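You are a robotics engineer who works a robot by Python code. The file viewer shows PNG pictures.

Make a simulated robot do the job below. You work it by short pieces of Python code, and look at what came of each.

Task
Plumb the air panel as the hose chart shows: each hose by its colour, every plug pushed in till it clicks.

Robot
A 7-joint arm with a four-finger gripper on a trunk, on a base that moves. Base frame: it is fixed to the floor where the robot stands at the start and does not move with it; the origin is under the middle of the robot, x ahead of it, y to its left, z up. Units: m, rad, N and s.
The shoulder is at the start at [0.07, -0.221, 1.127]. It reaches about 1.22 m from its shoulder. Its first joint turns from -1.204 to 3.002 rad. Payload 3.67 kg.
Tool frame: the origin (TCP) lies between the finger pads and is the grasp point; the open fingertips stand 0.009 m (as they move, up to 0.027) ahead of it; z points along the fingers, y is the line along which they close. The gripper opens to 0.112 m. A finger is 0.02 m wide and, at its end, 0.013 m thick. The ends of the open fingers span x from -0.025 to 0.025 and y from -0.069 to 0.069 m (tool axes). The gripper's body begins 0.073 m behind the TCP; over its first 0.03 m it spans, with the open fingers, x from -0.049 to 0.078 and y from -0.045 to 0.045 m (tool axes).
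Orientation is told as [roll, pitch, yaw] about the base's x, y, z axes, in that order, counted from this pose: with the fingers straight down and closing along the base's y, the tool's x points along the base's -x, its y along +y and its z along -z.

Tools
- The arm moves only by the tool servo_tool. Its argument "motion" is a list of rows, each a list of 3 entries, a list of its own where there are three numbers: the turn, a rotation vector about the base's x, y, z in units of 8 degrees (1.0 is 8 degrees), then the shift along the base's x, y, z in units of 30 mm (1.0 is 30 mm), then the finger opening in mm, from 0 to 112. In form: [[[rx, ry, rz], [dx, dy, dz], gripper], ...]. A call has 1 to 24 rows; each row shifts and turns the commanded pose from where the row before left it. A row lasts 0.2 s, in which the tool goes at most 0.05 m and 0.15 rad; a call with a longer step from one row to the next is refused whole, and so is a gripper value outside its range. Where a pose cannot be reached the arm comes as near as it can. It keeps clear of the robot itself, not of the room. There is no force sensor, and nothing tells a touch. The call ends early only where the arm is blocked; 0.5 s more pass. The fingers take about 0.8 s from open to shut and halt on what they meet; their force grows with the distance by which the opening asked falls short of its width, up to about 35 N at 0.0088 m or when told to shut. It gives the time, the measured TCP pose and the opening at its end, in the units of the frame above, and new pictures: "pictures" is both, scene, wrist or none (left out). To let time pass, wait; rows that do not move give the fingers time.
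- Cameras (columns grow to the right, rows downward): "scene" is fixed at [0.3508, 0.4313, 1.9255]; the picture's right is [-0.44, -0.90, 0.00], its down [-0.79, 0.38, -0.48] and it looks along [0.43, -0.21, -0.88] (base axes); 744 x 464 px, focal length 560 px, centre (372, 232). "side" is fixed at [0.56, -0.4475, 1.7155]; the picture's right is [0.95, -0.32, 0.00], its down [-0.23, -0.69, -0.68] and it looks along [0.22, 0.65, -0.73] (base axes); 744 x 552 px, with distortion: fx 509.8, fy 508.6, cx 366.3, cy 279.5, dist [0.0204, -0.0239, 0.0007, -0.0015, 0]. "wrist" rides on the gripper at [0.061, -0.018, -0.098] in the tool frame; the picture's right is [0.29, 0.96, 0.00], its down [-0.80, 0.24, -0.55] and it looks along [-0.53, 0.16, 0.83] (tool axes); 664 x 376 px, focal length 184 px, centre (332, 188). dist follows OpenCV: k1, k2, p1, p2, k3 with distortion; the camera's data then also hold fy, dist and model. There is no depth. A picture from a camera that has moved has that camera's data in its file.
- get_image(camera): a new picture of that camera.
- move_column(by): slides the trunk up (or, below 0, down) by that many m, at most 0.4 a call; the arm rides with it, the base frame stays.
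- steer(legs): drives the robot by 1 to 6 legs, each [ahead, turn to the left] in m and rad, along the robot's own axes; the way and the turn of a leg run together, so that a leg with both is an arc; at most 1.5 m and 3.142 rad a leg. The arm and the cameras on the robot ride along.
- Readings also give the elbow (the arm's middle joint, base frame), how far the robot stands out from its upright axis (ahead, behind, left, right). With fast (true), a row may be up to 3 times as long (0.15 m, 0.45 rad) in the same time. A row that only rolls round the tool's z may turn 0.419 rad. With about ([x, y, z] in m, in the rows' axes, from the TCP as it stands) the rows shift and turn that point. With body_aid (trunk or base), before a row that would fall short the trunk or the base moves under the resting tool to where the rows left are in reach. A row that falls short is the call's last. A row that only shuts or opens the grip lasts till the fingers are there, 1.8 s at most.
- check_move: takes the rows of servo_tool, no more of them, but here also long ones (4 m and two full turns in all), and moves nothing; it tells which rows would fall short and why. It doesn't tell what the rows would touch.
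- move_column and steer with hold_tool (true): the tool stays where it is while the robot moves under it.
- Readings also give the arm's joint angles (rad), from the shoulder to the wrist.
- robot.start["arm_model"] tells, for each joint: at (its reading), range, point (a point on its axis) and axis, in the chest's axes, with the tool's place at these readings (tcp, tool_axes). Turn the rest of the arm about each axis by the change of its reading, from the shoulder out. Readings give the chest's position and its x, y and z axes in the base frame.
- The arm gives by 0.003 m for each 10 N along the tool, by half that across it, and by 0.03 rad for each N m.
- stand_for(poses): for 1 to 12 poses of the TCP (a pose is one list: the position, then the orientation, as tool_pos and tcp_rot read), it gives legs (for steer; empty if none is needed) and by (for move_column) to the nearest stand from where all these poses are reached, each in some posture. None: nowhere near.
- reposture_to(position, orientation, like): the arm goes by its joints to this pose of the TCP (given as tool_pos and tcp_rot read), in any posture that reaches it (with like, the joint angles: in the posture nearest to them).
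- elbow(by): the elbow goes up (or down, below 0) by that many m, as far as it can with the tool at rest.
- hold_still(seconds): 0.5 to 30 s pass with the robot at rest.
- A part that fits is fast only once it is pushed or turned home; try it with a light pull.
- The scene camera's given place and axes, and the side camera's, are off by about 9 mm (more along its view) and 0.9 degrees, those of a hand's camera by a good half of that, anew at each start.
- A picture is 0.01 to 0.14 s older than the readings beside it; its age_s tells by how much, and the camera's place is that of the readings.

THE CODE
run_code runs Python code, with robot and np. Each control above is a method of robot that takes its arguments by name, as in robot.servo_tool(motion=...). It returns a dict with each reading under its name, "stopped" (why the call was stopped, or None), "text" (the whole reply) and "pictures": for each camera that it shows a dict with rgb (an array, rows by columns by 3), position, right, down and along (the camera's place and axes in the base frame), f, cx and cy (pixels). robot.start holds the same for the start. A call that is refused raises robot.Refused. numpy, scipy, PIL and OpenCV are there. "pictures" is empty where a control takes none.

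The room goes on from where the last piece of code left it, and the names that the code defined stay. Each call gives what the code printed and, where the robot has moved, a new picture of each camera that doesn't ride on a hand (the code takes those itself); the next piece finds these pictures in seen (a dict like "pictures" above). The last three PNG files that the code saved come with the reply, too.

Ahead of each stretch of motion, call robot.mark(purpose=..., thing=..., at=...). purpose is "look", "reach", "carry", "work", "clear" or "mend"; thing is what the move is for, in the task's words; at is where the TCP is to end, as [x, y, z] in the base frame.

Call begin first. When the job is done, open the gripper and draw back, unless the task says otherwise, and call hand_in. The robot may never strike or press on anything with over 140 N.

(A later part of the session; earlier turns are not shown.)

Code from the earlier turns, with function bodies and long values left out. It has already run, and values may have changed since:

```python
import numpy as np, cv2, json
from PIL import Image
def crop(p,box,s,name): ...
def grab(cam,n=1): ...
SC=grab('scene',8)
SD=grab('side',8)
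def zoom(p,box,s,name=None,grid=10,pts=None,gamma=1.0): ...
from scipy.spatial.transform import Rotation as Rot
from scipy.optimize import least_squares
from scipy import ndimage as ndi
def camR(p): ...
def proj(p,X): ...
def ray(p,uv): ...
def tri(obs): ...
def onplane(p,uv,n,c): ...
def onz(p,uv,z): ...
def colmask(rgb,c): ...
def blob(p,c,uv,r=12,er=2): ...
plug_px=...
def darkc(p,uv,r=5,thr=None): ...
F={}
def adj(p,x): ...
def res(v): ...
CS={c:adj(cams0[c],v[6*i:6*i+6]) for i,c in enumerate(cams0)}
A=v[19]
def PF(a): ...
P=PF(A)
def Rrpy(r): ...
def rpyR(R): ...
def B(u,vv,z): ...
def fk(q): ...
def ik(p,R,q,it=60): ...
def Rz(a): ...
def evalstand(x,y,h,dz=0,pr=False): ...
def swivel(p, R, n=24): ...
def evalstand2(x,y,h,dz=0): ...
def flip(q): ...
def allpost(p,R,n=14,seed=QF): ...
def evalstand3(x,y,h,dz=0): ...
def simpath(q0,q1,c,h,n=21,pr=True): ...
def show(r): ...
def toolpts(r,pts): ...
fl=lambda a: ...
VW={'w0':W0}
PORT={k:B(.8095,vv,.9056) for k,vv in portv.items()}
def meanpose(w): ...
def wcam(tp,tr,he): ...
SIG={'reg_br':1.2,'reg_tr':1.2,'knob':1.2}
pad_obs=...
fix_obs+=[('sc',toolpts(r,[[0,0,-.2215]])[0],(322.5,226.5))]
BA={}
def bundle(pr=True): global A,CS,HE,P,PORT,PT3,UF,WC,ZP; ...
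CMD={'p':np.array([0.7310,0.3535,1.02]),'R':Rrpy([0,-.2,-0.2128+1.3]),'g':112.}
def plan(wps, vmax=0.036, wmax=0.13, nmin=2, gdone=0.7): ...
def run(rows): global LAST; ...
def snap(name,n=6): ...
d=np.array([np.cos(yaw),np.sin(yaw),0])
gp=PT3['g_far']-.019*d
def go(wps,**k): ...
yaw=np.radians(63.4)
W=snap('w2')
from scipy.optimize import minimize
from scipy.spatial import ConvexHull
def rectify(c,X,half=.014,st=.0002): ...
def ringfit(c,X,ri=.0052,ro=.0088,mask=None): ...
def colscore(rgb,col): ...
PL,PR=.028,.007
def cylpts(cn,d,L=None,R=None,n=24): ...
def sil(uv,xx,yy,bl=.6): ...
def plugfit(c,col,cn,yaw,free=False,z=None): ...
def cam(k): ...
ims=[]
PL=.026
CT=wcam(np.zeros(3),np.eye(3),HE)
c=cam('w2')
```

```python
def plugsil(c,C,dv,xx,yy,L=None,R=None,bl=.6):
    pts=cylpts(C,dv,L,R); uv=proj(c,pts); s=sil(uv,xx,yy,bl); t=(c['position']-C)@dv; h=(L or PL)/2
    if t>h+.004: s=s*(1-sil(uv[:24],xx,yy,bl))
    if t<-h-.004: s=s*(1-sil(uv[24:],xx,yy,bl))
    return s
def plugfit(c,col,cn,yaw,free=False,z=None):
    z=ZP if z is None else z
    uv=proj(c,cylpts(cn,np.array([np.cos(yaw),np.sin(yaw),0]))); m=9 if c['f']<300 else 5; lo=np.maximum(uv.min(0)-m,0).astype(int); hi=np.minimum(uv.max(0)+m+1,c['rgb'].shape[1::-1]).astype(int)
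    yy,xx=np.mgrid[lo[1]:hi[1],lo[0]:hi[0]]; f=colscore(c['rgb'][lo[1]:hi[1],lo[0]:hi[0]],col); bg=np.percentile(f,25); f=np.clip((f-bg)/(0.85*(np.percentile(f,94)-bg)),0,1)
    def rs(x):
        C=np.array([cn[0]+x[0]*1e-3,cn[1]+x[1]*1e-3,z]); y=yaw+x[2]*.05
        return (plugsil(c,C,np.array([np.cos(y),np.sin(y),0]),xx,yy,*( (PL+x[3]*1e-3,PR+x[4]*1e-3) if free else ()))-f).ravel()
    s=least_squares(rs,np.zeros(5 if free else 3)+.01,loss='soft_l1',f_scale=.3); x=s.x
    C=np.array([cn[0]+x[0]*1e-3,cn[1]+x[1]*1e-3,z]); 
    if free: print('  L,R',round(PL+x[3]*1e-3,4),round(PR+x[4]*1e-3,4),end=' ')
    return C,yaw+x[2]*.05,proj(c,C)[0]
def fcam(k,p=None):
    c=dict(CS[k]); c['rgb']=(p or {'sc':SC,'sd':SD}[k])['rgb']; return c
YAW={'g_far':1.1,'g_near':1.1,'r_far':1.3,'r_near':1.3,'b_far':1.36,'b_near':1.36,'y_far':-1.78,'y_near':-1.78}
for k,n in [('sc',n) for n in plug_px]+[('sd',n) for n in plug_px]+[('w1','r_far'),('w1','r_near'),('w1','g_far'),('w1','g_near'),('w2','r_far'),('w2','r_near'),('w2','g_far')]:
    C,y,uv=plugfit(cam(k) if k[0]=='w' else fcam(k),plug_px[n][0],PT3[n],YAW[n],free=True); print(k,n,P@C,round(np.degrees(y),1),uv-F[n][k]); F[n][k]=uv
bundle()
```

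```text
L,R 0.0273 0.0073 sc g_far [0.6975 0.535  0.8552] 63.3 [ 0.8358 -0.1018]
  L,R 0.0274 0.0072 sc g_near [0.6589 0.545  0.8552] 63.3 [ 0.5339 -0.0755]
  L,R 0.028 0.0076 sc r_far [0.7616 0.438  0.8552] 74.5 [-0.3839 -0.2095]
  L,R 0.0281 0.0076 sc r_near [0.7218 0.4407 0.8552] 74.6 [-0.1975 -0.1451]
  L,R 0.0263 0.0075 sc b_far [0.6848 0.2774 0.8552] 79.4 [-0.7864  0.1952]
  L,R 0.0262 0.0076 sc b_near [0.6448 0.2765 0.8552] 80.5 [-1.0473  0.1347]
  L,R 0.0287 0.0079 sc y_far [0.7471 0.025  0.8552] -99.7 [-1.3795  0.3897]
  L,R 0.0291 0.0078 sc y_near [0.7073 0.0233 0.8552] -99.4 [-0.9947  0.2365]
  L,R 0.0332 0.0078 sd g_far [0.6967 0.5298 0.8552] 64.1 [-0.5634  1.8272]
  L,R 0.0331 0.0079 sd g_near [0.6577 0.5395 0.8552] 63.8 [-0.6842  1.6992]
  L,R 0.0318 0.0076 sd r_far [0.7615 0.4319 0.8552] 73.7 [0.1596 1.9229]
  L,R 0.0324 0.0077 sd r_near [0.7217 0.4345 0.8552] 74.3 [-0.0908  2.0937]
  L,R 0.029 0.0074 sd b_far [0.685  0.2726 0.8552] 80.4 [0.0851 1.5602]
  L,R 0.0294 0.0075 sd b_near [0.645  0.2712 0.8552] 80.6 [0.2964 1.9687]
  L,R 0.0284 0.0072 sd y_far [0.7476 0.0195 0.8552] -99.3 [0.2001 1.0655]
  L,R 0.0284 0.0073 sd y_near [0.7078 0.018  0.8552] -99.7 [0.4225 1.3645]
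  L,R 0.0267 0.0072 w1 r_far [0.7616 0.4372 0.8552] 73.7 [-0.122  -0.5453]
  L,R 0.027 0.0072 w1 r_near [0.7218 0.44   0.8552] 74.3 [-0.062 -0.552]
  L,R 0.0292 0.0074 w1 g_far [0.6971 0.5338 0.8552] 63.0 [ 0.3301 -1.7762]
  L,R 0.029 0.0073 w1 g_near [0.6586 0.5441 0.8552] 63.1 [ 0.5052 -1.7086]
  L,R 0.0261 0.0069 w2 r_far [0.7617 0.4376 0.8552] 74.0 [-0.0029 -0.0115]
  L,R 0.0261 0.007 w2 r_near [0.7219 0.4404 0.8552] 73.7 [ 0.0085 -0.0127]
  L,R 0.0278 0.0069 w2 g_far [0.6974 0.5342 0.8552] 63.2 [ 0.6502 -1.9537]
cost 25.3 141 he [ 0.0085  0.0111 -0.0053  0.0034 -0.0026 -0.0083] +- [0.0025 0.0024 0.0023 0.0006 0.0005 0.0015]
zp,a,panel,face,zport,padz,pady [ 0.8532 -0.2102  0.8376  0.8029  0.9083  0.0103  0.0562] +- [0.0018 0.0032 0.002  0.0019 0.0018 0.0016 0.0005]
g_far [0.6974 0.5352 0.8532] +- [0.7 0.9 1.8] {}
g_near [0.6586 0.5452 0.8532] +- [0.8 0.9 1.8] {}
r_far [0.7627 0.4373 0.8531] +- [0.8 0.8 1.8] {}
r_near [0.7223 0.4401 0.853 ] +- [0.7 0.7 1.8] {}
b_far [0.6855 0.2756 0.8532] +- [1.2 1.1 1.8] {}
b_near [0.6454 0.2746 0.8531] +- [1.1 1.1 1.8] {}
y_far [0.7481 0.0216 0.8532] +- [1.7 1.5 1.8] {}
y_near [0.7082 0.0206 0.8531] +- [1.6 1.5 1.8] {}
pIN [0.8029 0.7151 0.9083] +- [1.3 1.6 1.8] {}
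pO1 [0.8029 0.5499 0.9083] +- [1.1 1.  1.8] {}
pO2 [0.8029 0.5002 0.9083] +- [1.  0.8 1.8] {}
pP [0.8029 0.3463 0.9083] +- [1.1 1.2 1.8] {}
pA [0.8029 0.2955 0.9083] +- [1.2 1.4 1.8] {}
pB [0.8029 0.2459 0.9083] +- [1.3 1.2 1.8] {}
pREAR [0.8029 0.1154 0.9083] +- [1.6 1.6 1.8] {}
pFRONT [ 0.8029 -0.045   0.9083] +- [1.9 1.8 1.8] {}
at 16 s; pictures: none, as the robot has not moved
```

```python
import inspect
CAPW=.55
def plugsil(c,C,dv,xx,yy,L=None,R=None,bl=.6):
    pts=cylpts(C,dv,L,R); uv=proj(c,pts); s=sil(uv,xx,yy,bl); t=(c['position']-C)@dv; h=(L or PL)/2
    if t>h+.004: s=s*(1-CAPW*sil(uv[:24],xx,yy,bl))
    if t<-h-.004: s=s*(1-CAPW*sil(uv[24:],xx,yy,bl))
    return s
for k,n in [('sc',n) for n in plug_px]+[('sd',n) for n in plug_px]+[('w1','r_far'),('w1','r_near'),('w1','g_far'),('w1','g_near'),('w2','r_far'),('w2','r_near'),('w2','g_far')]:
    C,y,uv=plugfit(cam(k) if k[0]=='w' else fcam(k),plug_px[n][0],PT3[n],YAW[n],free=False); F[n][k]=uv
OS={}
def osig(n,c):
    if (n,c) in OS: return OS[(n,c)]
    if n in SIG: return SIG[n]
    if n[0]=='p': return .25 if c[0]=='w' and c!='w0' else .5
    if n in plug_px: return 1.0 if c in('sd','w0') else (.8 if (n[0]=='g' or c=='sc') else .35)
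    return .5
def bundle(pr=True):
    global CS,HE,A,P,PT3,PORT,ZP,UF,WC,ZPORT,CT
    names=list(F); views=[k for k in VW if any(k in F[n] for n in names)]
    mp={k:meanpose(VW[k]) for k in views}
    nv=len(views); o1=25; o2=o1+6*nv
    def cams(x):
        cs={'sc':adj(SC,x[0:6]),'sd':adj(SD,x[6:12])}
        for i,k in enumerate(views):
            d=x[o1+6*i:o1+6*i+6]; cs[k]=wcam(mp[k][0]+d[3:],Rot.from_rotvec(d[:3]).as_matrix()@mp[k][1],x[12:18])
        return cs
    byc={}
    for j,n in enumerate(names):
        for c,uv in F[n].items(): byc.setdefault(c,[]).append((j,uv,osig(n,c)))
    byc={c:(np.array([a[0] for a in l]),np.array([a[1] for a in l],float),np.array([a[2] for a in l])) for c,l in byc.items()}
    ipl=[j for j,n in enumerate(names) if n in plug_px or n.startswith('q')]; idot=[j for j,n in enumerate(names) if n[0]=='d']; ipan=idot+[j for j,n in enumerate(names) if n.endswith('_c')]; ipo=[j for j,n in enumerate(names) if n[0]=='p']
    iface=[j for j,n in enumerate(names) if n[0]=='f']; icor=[j for j,n in enumerate(names) if n[:4] in('reg_','val_')]
    pa=[names.index(a) for a in('pO1','pP','pA')];pb=[names.index(a) for a in('pO2','pA','pB')]
    def res(x):
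        cs=cams(x); X=x[o2:].reshape(-1,3); zp,a,dp,df,zport,padz,pady=x[18:25]; n=np.array([np.cos(a),np.sin(a),0]); r=[]
        for c,(j,uv,s) in byc.items(): r.append(((proj(cs[c],X[j])-uv)/s[:,None]).ravel())
        r+=[(X[ipl,2]-zp)/.0003,(X[ipan]@n-dp)/.0004,(X[idot,2]-X[idot,2].mean())/.0005,(X[ipo]@n-df)/.0002,(X[ipo,2]-zport)/.0002,(X[icor]@n-df)/.001,(X[iface]@n-df)/.0004,(np.linalg.norm(X[pa]-X[pb],axis=1)-.05)/.0002]
        cw=wcam(np.zeros(3),np.eye(3),x[12:18])
        r.append((proj(cw,np.array([[p[0],p[1]*pady,padz] for p,_ in pad_obs]))-np.array([u for _,u in pad_obs])).ravel()/.8)
        r.append([(padz-.009)/.002,(pady-.056)/.001])
        for c,X_,uv in fix_obs: r.append((proj(cs[c],X_)[0]-uv)/1.5)
        for i,s in enumerate((1,1,.6)): r+=[x[6*i:6*i+3]/(.0095*s),x[6*i+3:6*i+6]/(.007*s)]
        d=x[o1:o2].reshape(-1,6); r+=[d[:,:3].ravel()/.0015,d[:,3:].ravel()/.0006]
        return np.concatenate(r)
    x0=np.r_[BA['g'],np.zeros(6*nv)]
    cs=cams(np.r_[x0,0]); X0=[]
    for n in names:
        if n in BA['X']: X0.append(BA['X'][n])
        else:
            c,uv=list(F[n].items())[0]; X0.append(onz(cs[c],uv,x0[18]) if n[0]=='q' else onplane(cs[c],uv,P[0],x0[21]) if n[0]=='f' else tri([(cs[c],uv) for c,uv in F[n].items()])[0])
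    sol=least_squares(res,np.r_[x0,np.ravel(X0)],x_scale=.001,loss='soft_l1',f_scale=2.,ftol=1e-5); x=sol.x
    cs=cams(x); CS={'sc':cs['sc'],'sd':cs['sd']}; WC=cs; HE=x[12:18]; A=x[19]; P=PF(A); ZP=x[18]; UF=x[21]; ZPORT=x[22]; CT=wcam(np.zeros(3),np.eye(3),HE)
    PT3=dict(zip(names,x[o2:].reshape(-1,3))); BA['g']=x[:25]; BA['X']=PT3
    PORT={n[1:]:PT3[n] for n in names if n[0]=='p'}
    cov=np.linalg.inv(sol.jac.T@sol.jac); sd=np.sqrt(np.diag(cov)); BA['sd']=sd; BA['d']=dict(zip(views,x[o1:o2].reshape(-1,6)))
    if pr:
        print('cost',round(sol.cost,1),len(sol.fun)-len(x),'he',HE,'+-',sd[12:18]); print('zp,a,panel,face,zport,padz,pady',x[18:25],'+-',sd[18:25]); print('port-plug z',round(x[22]-x[18],4),'+-',round(np.sqrt(cov[18,18]+cov[22,22]-2*cov[18,22]),4))
        for n in names:
            e={c:np.round(proj(cs[c],PT3[n])[0]-uv,1) for c,uv in F[n].items()}
            bad={c:x_.tolist() for c,x_ in e.items() if np.abs(x_).max()>2*osig(n,c)}
            if n[0]=='p' or bad or (pr==2 and (n in plug_px or n[0]=='q')): j=names.index(n); print(n,P@PT3[n],'+-',np.round(sd[o2+3*j:o2+3*j+3]*1e3,1),bad)
bundle(2)
C,yaw,uv=plugfit(cam('w2'),'green',PT3['g_far'],1.1); d=np.array([np.cos(yaw),np.sin(yaw),0])
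for nm,uv,z in (('front top',(322,182.8),ZP+.007),('rear top',(330.3,158.8),ZP+.007)): print(nm,(onz(cam('w2'),uv,z)-C)@d)
gp=C-.020*d; gp[2]=ZP+.0225; print(P@gp,np.degrees(yaw))
robot.mark(purpose='reach',thing='green hose plug',at=fl(gp))
r=go([(gp,Rrpy([0,0,yaw]),33)],vmax=.02)
W=snap('w3'); zoom(W,(0,0,664,376),2.2,'a.png',grid=50,gamma=.8,pts=proj(W,np.array(list(PORT.values())+[PT3[k] for k in plug_px])))
zoom(W,(280,115,400,245),8,'b.png',gamma=.8)
```

```text
cost 15.2 144 he [ 0.0066  0.0101 -0.0053  0.0033 -0.0028 -0.0079] +- [0.0027 0.0026 0.0024 0.0006 0.0005 0.0016]
zp,a,panel,face,zport,padz,pady [ 0.854  -0.2108  0.8372  0.803   0.9073  0.0103  0.0561] +- [0.0019 0.0033 0.002  0.0019 0.0018 0.0016 0.0005]
port-plug z 0.0533 +- 0.0011
g_far [0.6972 0.5366 0.854 ] +- [0.8 1.1 1.9] {}
g_near [0.6586 0.5468 0.854 ] +- [1.1 1.3 1.9] {}
r_far [0.7618 0.4382 0.854 ] +- [0.8 0.8 1.9] {}
r_near [0.7217 0.441  0.8539] +- [0.7 0.8 1.9] {}
b_far [0.6848 0.2765 0.854 ] +- [1.6 1.5 1.9] {}
b_near [0.6448 0.2755 0.854 ] +- [1.6 1.5 1.9] {}
y_far [0.7474 0.0224 0.854 ] +- [2.  1.7 1.9] {}
y_near [0.7076 0.0211 0.854 ] +- [2.  1.8 1.9] {}
pIN [0.803  0.7163 0.9073] +- [1.1 1.6 1.8] {}
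pO1 [0.803  0.5512 0.9072] +- [0.8 0.9 1.8] {}
pO2 [0.803  0.5012 0.9073] +- [0.9 0.8 1.8] {}
pP [0.803  0.3467 0.9073] +- [1.  1.  1.8] {}
pA [0.803  0.2967 0.9073] +- [1.1 1.  1.8] {}
pB [0.803  0.2467 0.9073] +- [1.3 1.  1.8] {}
pREAR [0.803  0.1165 0.9073] +- [1.6 1.6 1.8] {}
pFRONT [ 0.8031 -0.044   0.9073] +- [2.  1.8 1.8] {}
front top 0.01226620072018858
rear top -0.015064232627151718
[0.6919 0.5173 0.8765] 62.91306674841636
3 rows
t 17.0 uvz [0.6903 0.518  0.8779] rpy [0.001, -0.001, 1.097] gap 0.0324 q [2.164, 0.728, 0.6, 1.653, -1.119, -1.038, 0.333] elbow [0.688 0.096 1.33 ] stopped None
   meas-cmd uvz mm [-1.6  0.7  1.4] rot [ 0.0012  0.0007 -0.001 ]
w3 meanpose-cmd uvz mm [-0.9  0.4  0.7]
at 17 s; pictures: scene, side, a.png, b.png
```

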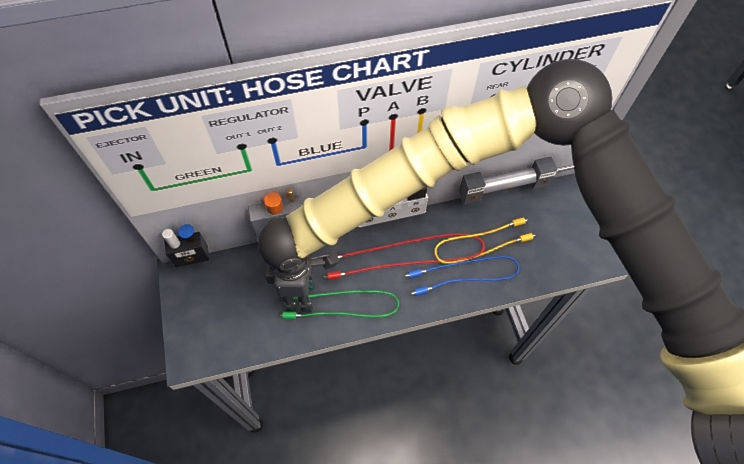

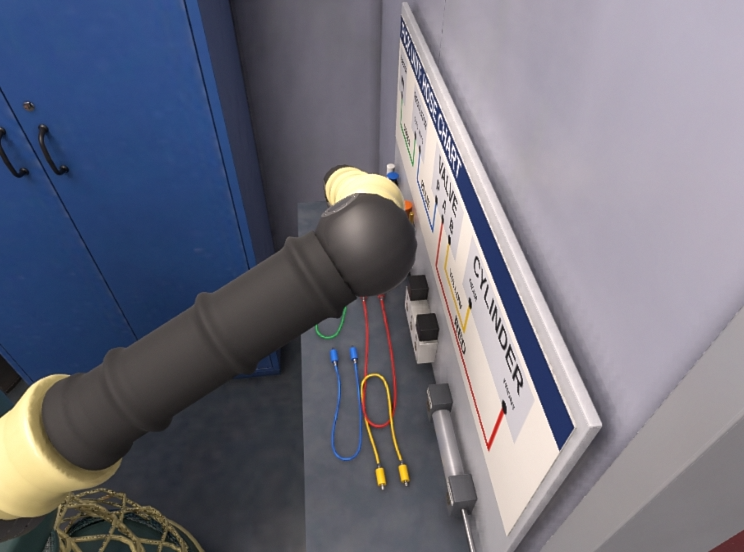

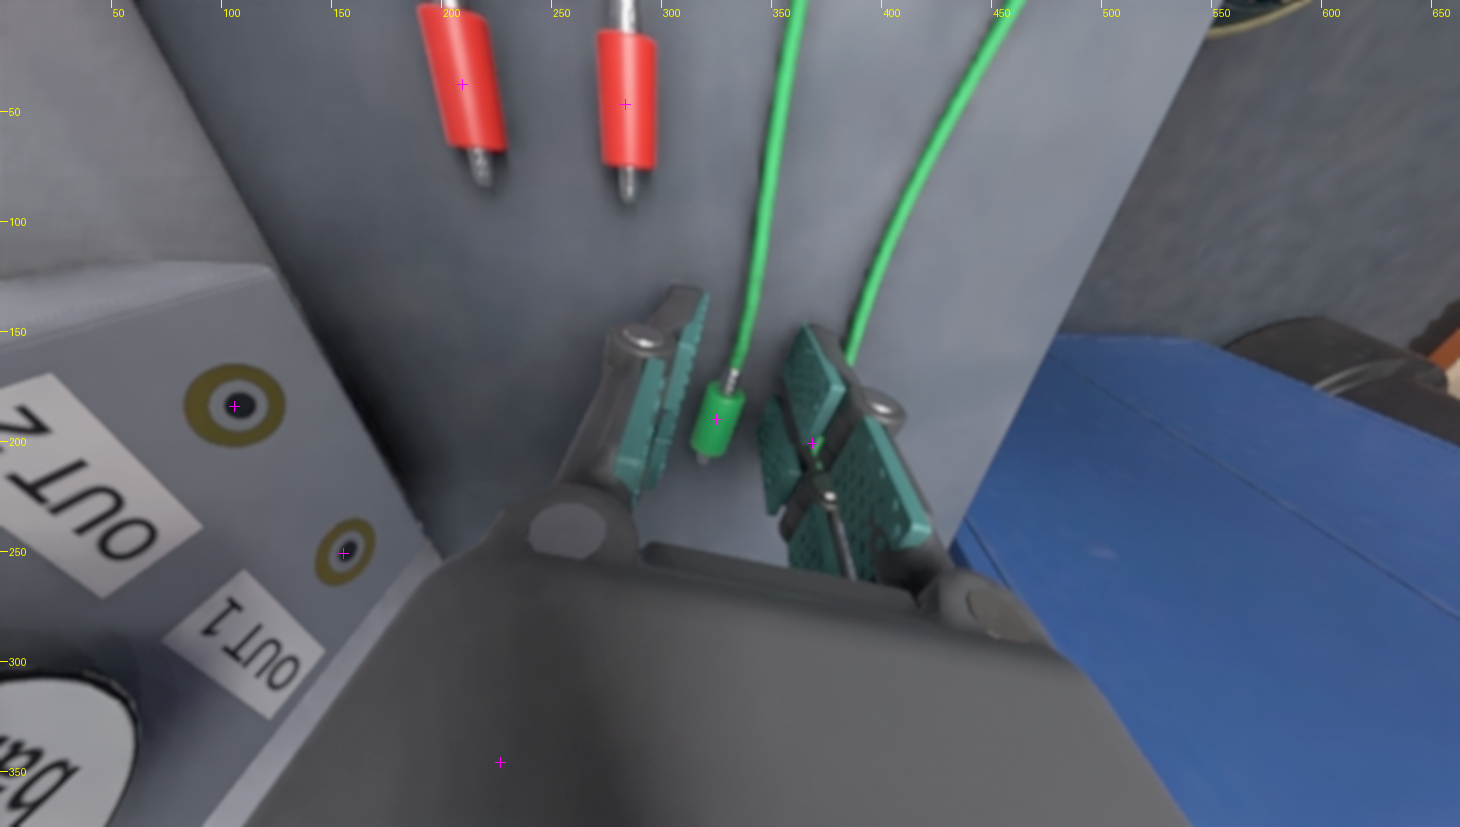

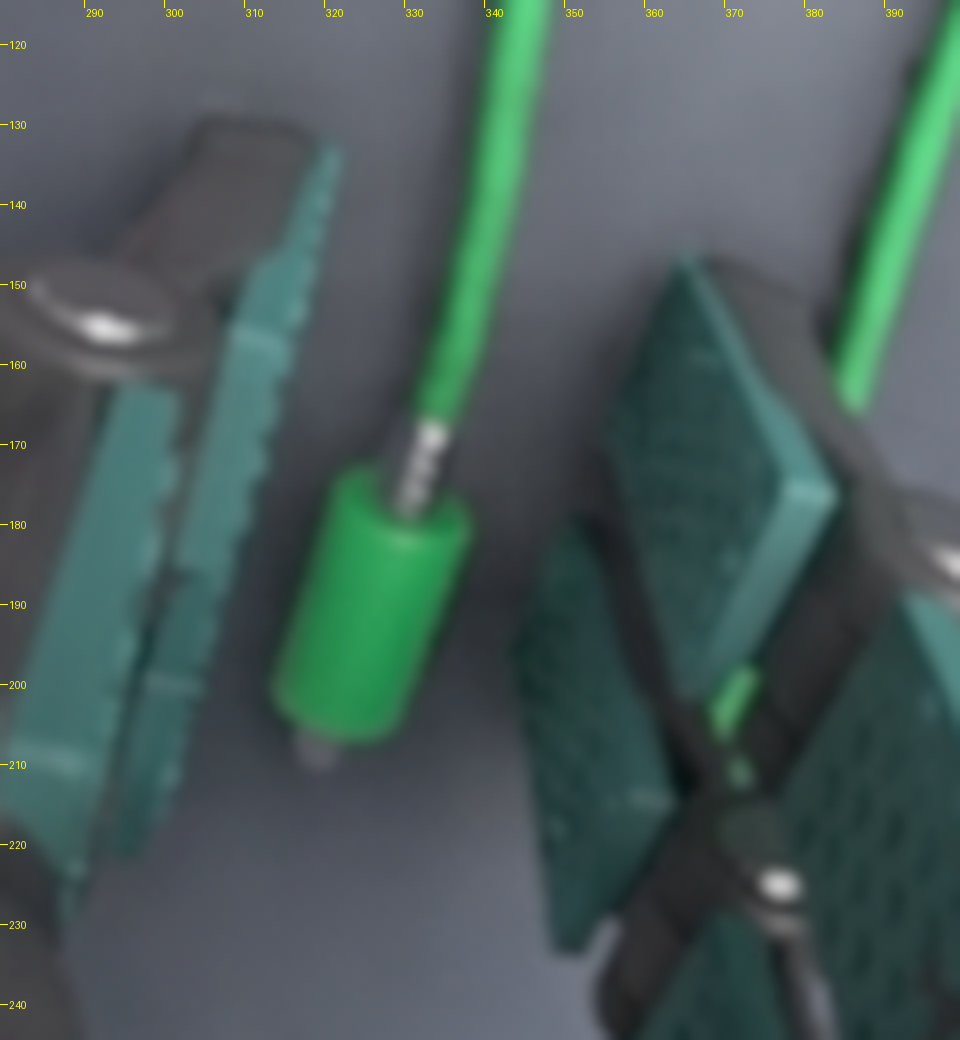

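```python
def grip(g): return run([[[0,0,0],[0,0,0],float(g)]])
r=grip(0)
W4=snap('w4')
zoom(W4,(280,115,400,245),8,'b.png',gamma=.7)
ims=[]
for k,n in (('w3','O2'),('w3','O1'),('w4','O2'),('w4','O1')):
    uv,Xn,q,im=ringfit(cam(k),PORT[n],.00575,.00925); F['p'+n][k]=uv; print(k,n,uv,P@Xn,q); ims.append(im)
Image.fromarray(np.clip(np.hstack(ims)*1.6,0,255).astype(np.uint8)).resize((141*12,141*3)).save('a.png')
for k,n in [('w3','r_far'),('w3','r_near'),('w4','r_far'),('w4','r_near')]:
    C,y,uv=plugfit(cam(k),plug_px[n][0],PT3[n],YAW[n],free=True); print(k,n,P@C); F[n][k]=uv
CAPW=.3
for k in ('w1','w2','w3'):
    C,y,uv=plugfit(cam(k),'green',PT3['g_far'],1.1,free=True); print(k,P@C); F['g_far'][k]=uv
bundle()
```

```text
t 17.5 uvz [0.6909 0.5184 0.8777] rpy [0.002, -0.001, 1.097] gap 0.0133 q [2.162, 0.73, 0.599, 1.653, -1.119, -1.038, 0.332] elbow [0.688 0.096 1.33 ] stopped None
   meas-cmd uvz mm [-1.   1.2  1.2] rot [ 0.0015  0.0017 -0.001 ]
w4 meanpose-cmd uvz mm [-0.4  0.3  1.1]
w3 O2 [108.658  183.9362] [0.803  0.5016 0.9062] 0.9849681685822995
w3 O1 [157.5122 250.1779] [0.803  0.5518 0.9062] 0.986296024299198
w4 O2 [109.3054 185.3712] [0.803  0.5019 0.907 ] 0.9831267301926757
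w4 O1 [158.2174 251.4358] [0.803  0.5522 0.907 ] 0.9861661986927424
  L,R 0.0262 0.0069 w3 r_far [0.7608 0.4384 0.854 ]
  L,R 0.0261 0.0069 w3 r_near [0.7209 0.4413 0.854 ]
  L,R 0.0264 0.0069 w4 r_far [0.7612 0.4386 0.854 ]
  L,R 0.0263 0.007 w4 r_near [0.7209 0.4415 0.854 ]
  L,R 0.0246 0.0075 w1 [0.6974 0.5375 0.854 ]
  L,R 0.0245 0.007 w2 [0.6973 0.5374 0.854 ]
  L,R 0.0245 0.007 w3 [0.6966 0.5369 0.854 ]
cost 16.8 162 he [ 0.0055  0.0103 -0.0057  0.0034 -0.003  -0.008 ] +- [0.0025 0.0023 0.0024 0.0006 0.0005 0.0016]
zp,a,panel,face,zport,padz,pady [ 0.8539 -0.2109  0.8369  0.8027  0.9071  0.0103  0.0561] +- [0.0018 0.0033 0.0019 0.0018 0.0016 0.0016 0.0005]
port-plug z 0.0532 +- 0.0009
pIN [0.8027 0.7165 0.9071] +- [0.9 1.5 1.7] {}
pO1 [0.8027 0.5514 0.9071] +- [0.6 0.8 1.6] {}
pO2 [0.8027 0.5014 0.9071] +- [0.7 0.7 1.6] {}
pP [0.8027 0.347  0.9071] +- [0.9 1.  1.7] {}
pA [0.8027 0.297  0.9071] +- [1.  1.  1.7] {}
pB [0.8026 0.247  0.9071] +- [1.1 1.  1.7] {}
pREAR [0.8027 0.1169 0.9071] +- [1.5 1.5 1.7] {}
pFRONT [ 0.8027 -0.0434  0.9071] +- [1.9 1.6 1.7] {}
at 18 s; pictures: scene, side, b.png, a.png
```

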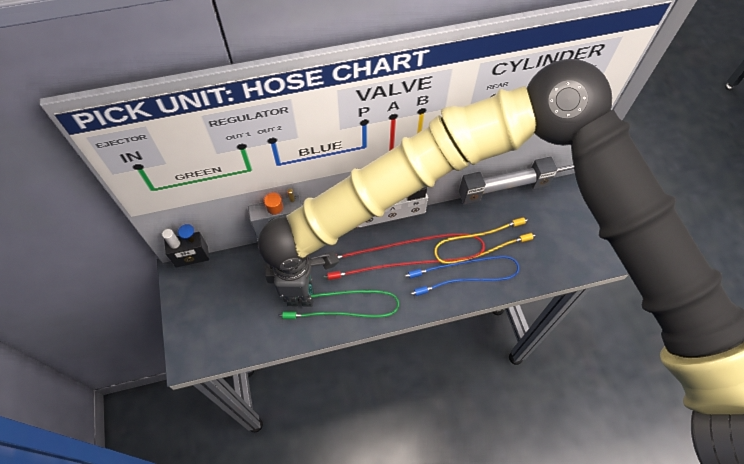

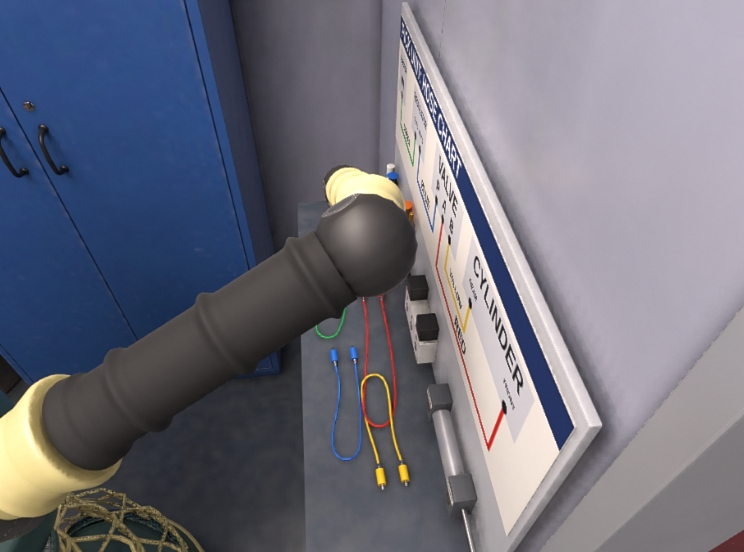

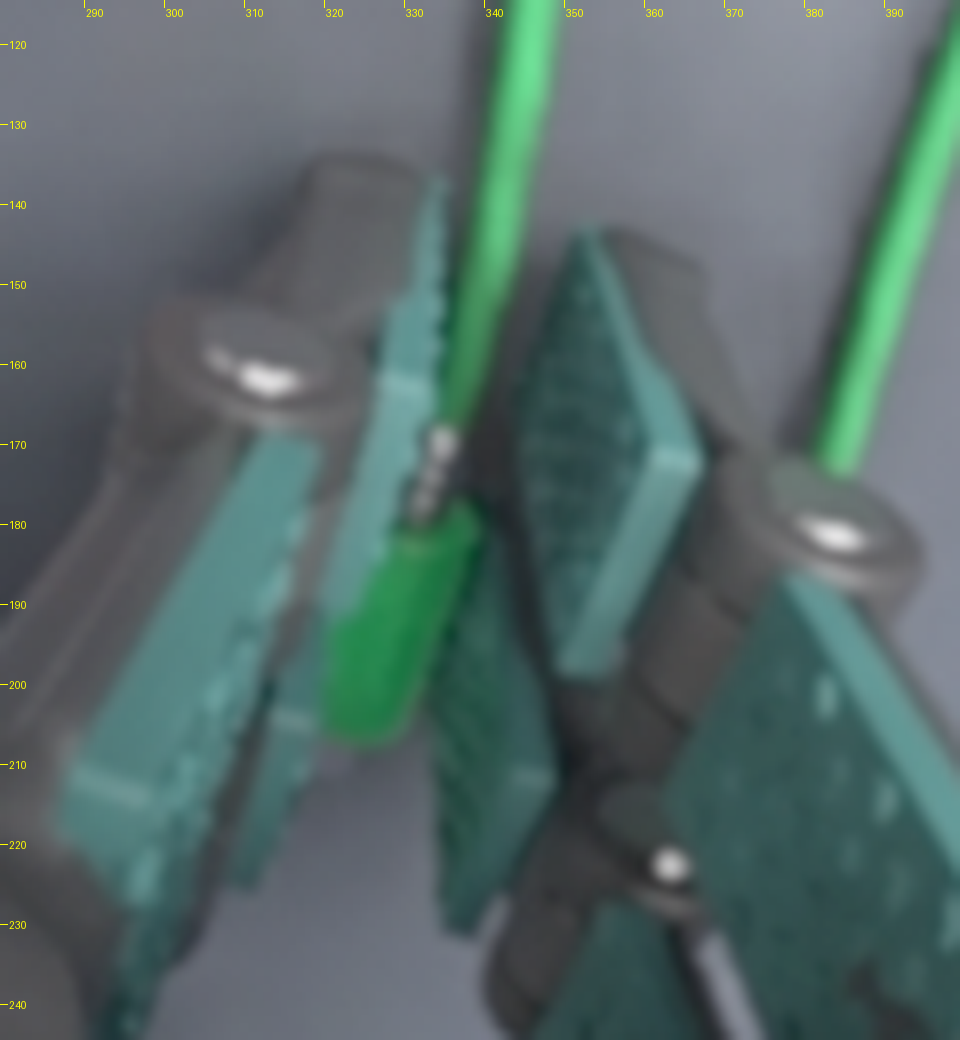

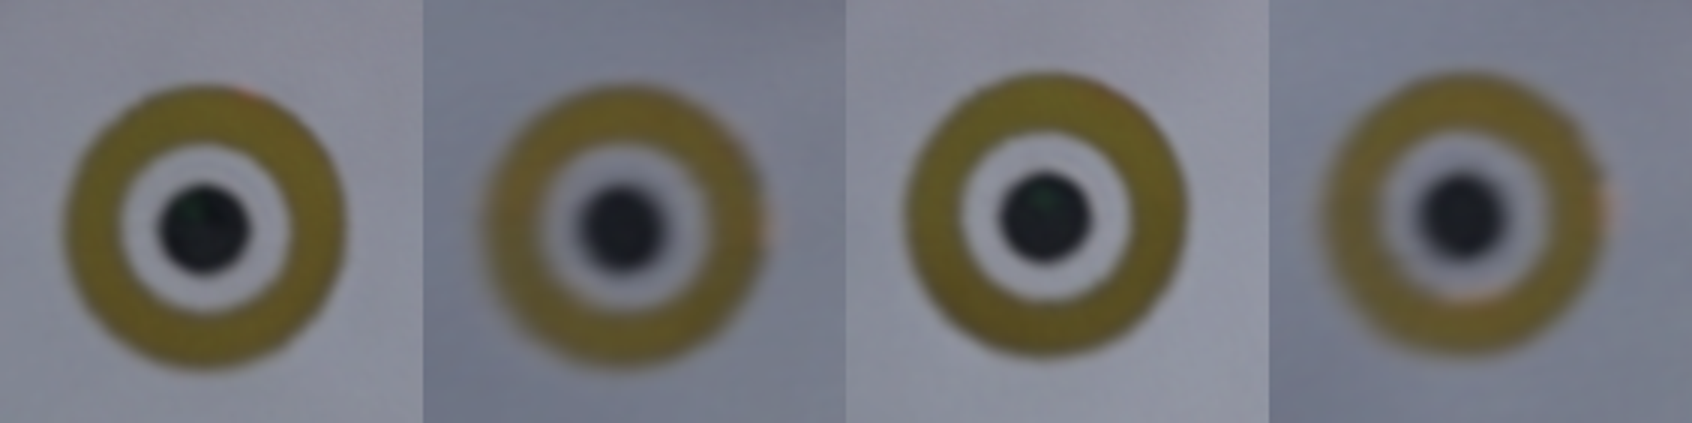

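```python
def toolpose(k):
    tp,tr=meanpose(VW[k]); d=BA['d'].get(k,np.zeros(6)); return tp+d[3:],Rot.from_rotvec(d[:3]).as_matrix()@tr
for k in('w3','w4'):
    tp,tr=toolpose(k); print(k,tr.T@(PT3['g_far']-tp), P@(tp-VW[k]['cmd']['p']),P@Rot.from_matrix(tr@VW[k]['cmd']['R'].T).as_rotvec())
tp,tr=toolpose('w4'); zc=(tr.T@(PT3['g_far']-tp))[2]
for uv in ((325,207),(330.5,181.5)): print(onz(CT,uv,zc-.007))
HP=np.array([-.0195,0,zc])
def inspose(port,delta,roll,hp=None,off=(0,0)):
    hp=HP if hp is None else hp
    R=Rrpy([roll,0,A]); return PORT[port]-(delta+PL/2)*P[0]+off[0]*P[1]+off[1]*P[2]-R@hp,R
for dl in(.04,.03,.02,.012): print(dl,proj(CT,HP+[-PL/2-dl,0,0]))
ROLL=-np.radians(35)
p1,R1=inspose('O1',.03,ROLL)
mid=CMD['p']+B(.012,.012,.04); Rm=Rot.from_rotvec(.3*Rot.from_matrix(R1@CMD['R'].T).as_rotvec()).as_matrix()@CMD['R']
print(P@p1)
robot.mark(purpose='carry',thing='green hose plug to regulator OUT 1',at=fl(inspose('O1',0,ROLL)[0]))
r=go([(mid,Rm,0),(p1,R1,0)])
W=snap('w5'); zoom(W,(0,0,664,376),2.2,'a.png',grid=50,gamma=.8,pts=proj(W,np.array(list(PORT.values()))))
zoom(W,(280,135,380,265),8,'b.png',gamma=.7,pts=proj(W,PORT['O1']))
SCn=grab('scene',6); zoom(SCn,(200,180,420,340),6,'c.png',gamma=.7)
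```

```text
w3 [-0.0205 -0.0004  0.0238] [-0.0007  0.0004  0.0012] [ 0.      0.0005 -0.0005]
w4 [-0.0206  0.0002  0.0233] [-0.0001  0.0001  0.0008] [ 0.0004  0.0019 -0.0011]
[-0.032   0.0025  0.0163]
[-0.0064 -0.0004  0.0163]
0.04 [[311.6987 232.2758]]
0.03 [[314.1413 225.3083]]
0.02 [[316.7313 217.92  ]]
0.012 [[318.9188 211.6802]]
[0.7402 0.5648 0.9262]
12 rows
t 20.2 uvz [0.7407 0.5642 0.9264] rpy [-0.607, 0.002, -0.208] gap 0.0142 q [2.019, 0.312, 0.387, 1.063, -0.744, -1.648, 1.286] elbow [0.581 0.283 1.312] stopped None
   meas-cmd uvz mm [ 0.5 -0.6  0.2] rot [0.0039 0.002  0.0029]
w5 meanpose-cmd uvz mm [ 0.8 -1.   0.4]
at 20 s; pictures: scene, side, a.png, b.png, c.png
```

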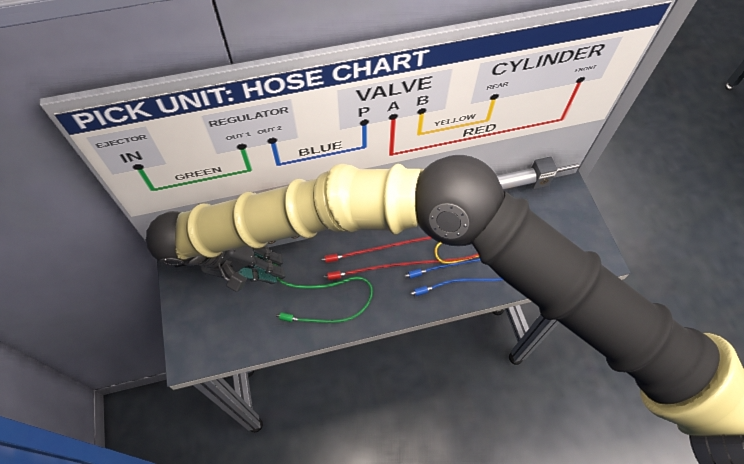

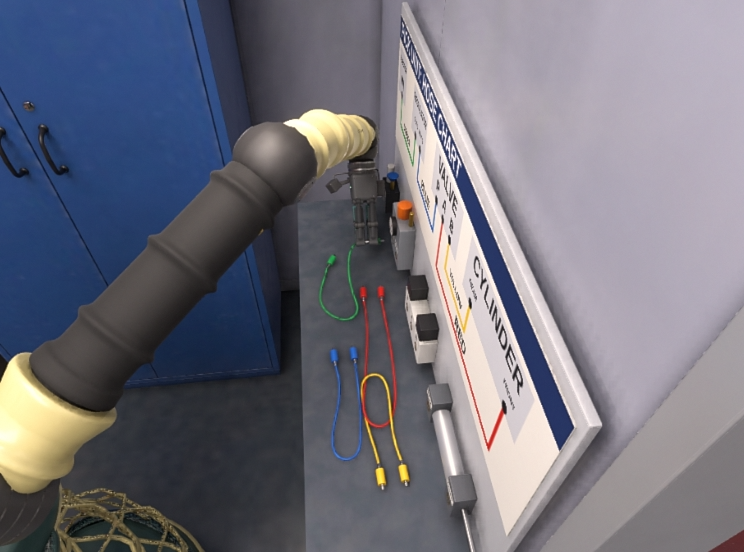

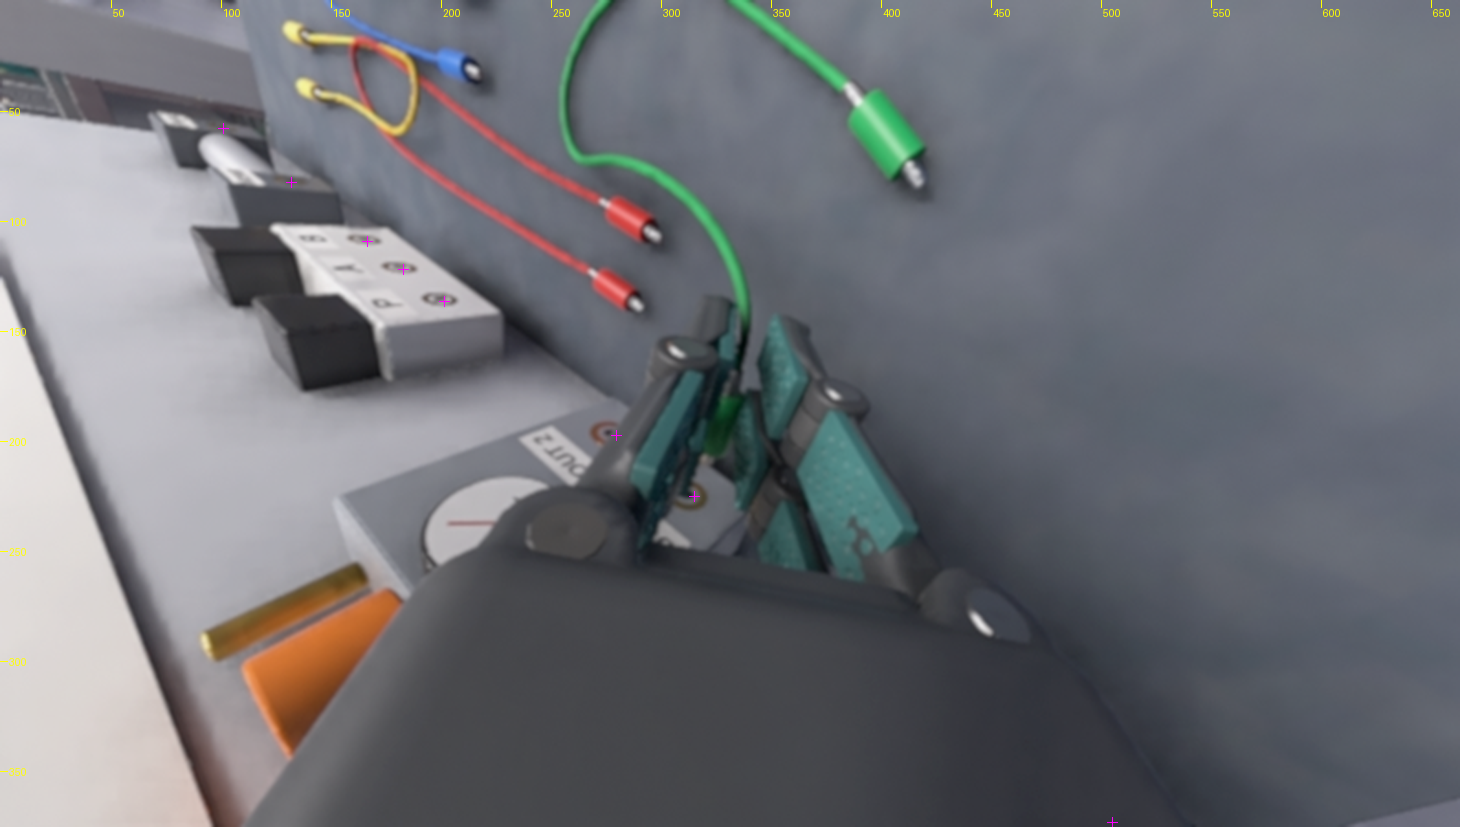

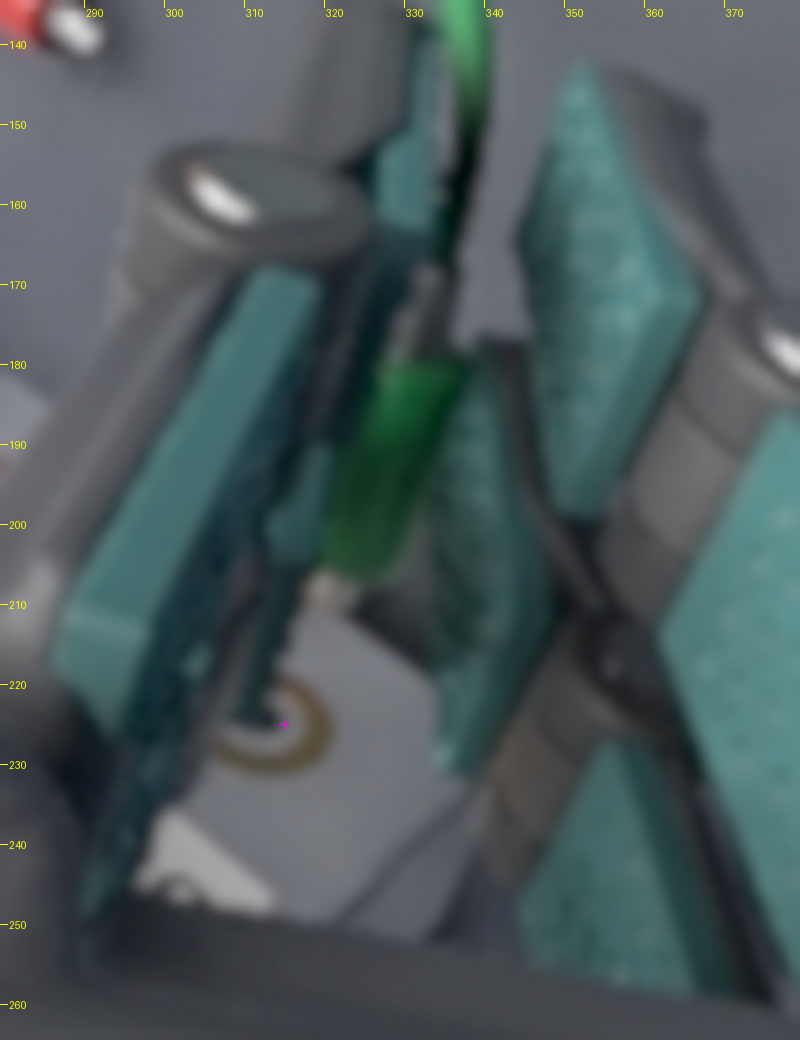

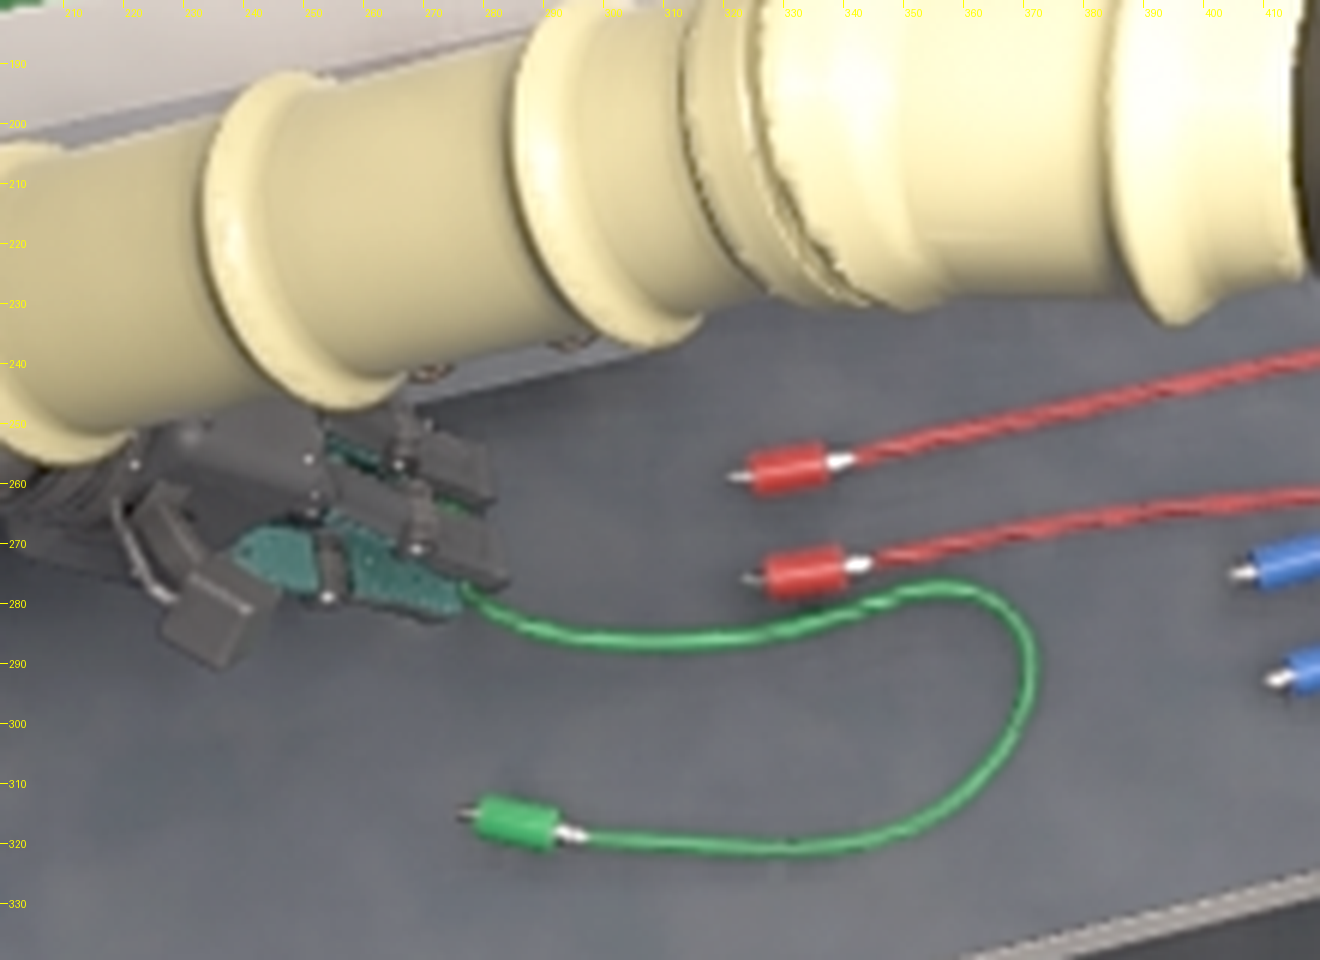

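```python
def ringfit(c,X,ri=.00575,ro=.00925,excl=None,rng=3):
    im,a,b=rectify(c,X); f=(im[...,0]+im[...,1])/2-im[...,2]; f=f/(im.sum(2)/3+30)
    ok=np.ones(a.shape,bool)
    if excl is not None:
        uv=proj(c,X-a.reshape(-1,1)*P[1]-b.reshape(-1,1)*P[2]); ok=~excl(uv[:,0],uv[:,1]).reshape(a.shape)
    f=(im[...,0]-im[...,2])/(im.sum(2)/3+30)
    def cost(x):
        rr=np.hypot(a-x[0]*1e-3,b-x[1]*1e-3); t=1/(1+np.exp(-(rr-ri)/.0006))/(1+np.exp((rr-ro)/.0006)); w=ok/(1+np.exp((rr-.0118)/.0003))
        tm=t-(w*t).sum()/w.sum(); fm=f-(w*f).sum()/w.sum()
        return -(w*tm*fm).sum()/np.sqrt((w*tm*tm).sum()*(w*fm*fm).sum())
    g=np.arange(-rng,rng+.1,1.5); best=min([(cost([i,j]),i,j) for i in g for j in g])
    s=minimize(cost,best[1:],method='Nelder-Mead',options={'xatol':.01,'fatol':1e-6,'initial_simplex':np.array(best[1:])+np.array([[0,0],[.6,0],[0,.6]])})
    Xn=X-s.x[0]*1e-3*P[1]-s.x[1]*1e-3*P[2]
    rr=np.hypot(a-s.x[0]*1e-3,b-s.x[1]*1e-3); im=im*(.55+.45*ok[...,None]); im[(abs(rr-ro)<.00008)|(rr<.0003)]=[255,0,255]
    return proj(c,Xn)[0],Xn,-s.fun,im
# image regions hidden by the shut fingers
from PIL import ImageDraw
FM=Image.new('L',(664,376),0); dr=ImageDraw.Draw(FM)
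dr.polygon([(316,131),(336,133),(354,140),(370,146),(375,168),(397,178),(398,196),(425,250),(470,280),(560,376),(100,376),(188,260),(222,238),(238,220),(266,216),(290,172),(294,152),(312,148)],fill=255)
dr.polygon([(318.5,212),(331,209),(331.5,234),(338,236),(336,252),(296,245),(307,228),(313,226)],fill=0)
FMASK=np.array(FM)>0
def hidden(x,y): return FMASK[np.clip(np.round(y).astype(int),0,375),np.clip(np.round(x).astype(int),0,663)]|(x<0)|(y<0)|(x>663)|(y>375)
def addports(k,ns,qmin=.6,name='a.png',excl=hidden):
    ims=[]
    for n in ns:
        uv,Xn,q,im=ringfit(cam(k),PORT[n],excl=excl); print(k,n,uv,np.round(P@(Xn-PORT[n])*1e3,1),round(q,2)); ims.append(im)
        if q>qmin: F['p'+n][k]=uv
    Image.fromarray(np.clip(np.hstack(ims)*1.3,0,255).astype(np.uint8)).resize((141*2*len(ns),141*2)).save(name)
addports('w5',['O1','O2','P','A','B'])
for k,n in [('w5','r_far'),('w5','r_near')]:
    C,y,uv=plugfit(cam(k),plug_px[n][0],PT3[n],YAW[n],free=True); print(k,n,P@C); F[n][k]=uv; OS[(n,k)]=.7
for n in 'AB': OS[('p'+n,'w5')]=.4
bundle()
tp,tr=toolpose('w5'); print('port in tool',tr.T@(PORT['O1']-tp),HP,P@(tp-CMD['p']))
SDn=grab('side',8); c=fcam('sd',SDn)
zoom(SDn,(345,205,415,270),14,'b.png',grid=5,gamma=.7,pts=proj(c,np.array([PORT['O1'],tp+tr@(HP+[-.0215,0,0])])))
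```

```text
w5 O1 [311.6543 224.0992] [ 0.  -3.   1.7] 0.95
w5 O2 [277.4063 196.7697] [-0.  -2.1  1.2] 0.92
w5 P [199.4661 135.6277] [-0.  -2.5  1.1] 0.57
w5 A [181.2412 121.1185] [-0.  -2.7  0.7] 0.57
w5 B [165.3912 108.5702] [-0.  -2.3  0.5] 0.46
  L,R 0.0203 0.0076 w5 r_far [0.7624 0.4315 0.8539]
  L,R 0.0199 0.0076 w5 r_near [0.7219 0.4345 0.8539]
cost 25.3 170 he [ 0.005   0.009  -0.0046  0.0041 -0.0031 -0.0105] +- [0.0024 0.0022 0.0023 0.0005 0.0005 0.0011]
zp,a,panel,face,zport,padz,pady [ 0.858  -0.2114  0.8361  0.8024  0.9098  0.0087  0.0566] +- [0.0012 0.0032 0.0019 0.0018 0.001  0.0014 0.0004]
port-plug z 0.0518 +- 0.0007
pIN [0.8024 0.7159 0.9098] +- [0.9 1.4 1.1] {}
pO1 [0.8023 0.5508 0.9098] +- [0.5 0.6 1. ] {}
pO2 [0.8024 0.501  0.9097] +- [0.6 0.6 1. ] {}
pP [0.8024 0.3468 0.9098] +- [0.8 0.9 1.1] {}
pA [0.8024 0.2967 0.9098] +- [1.  0.9 1.1] {}
pB [0.8024 0.2467 0.9098] +- [1.1 0.9 1.1] {}
pREAR [0.8024 0.1165 0.9098] +- [1.4 1.5 1.1] {}
pFRONT [ 0.8024 -0.0437  0.9098] +- [1.9 1.6 1.1] {}
port in tool [-0.0618 -0.0024  0.0213] [-0.0195  0.      0.0233] [ 0.0007 -0.0003 -0.0001]
at 20 s; pictures: a.png, b.png
```

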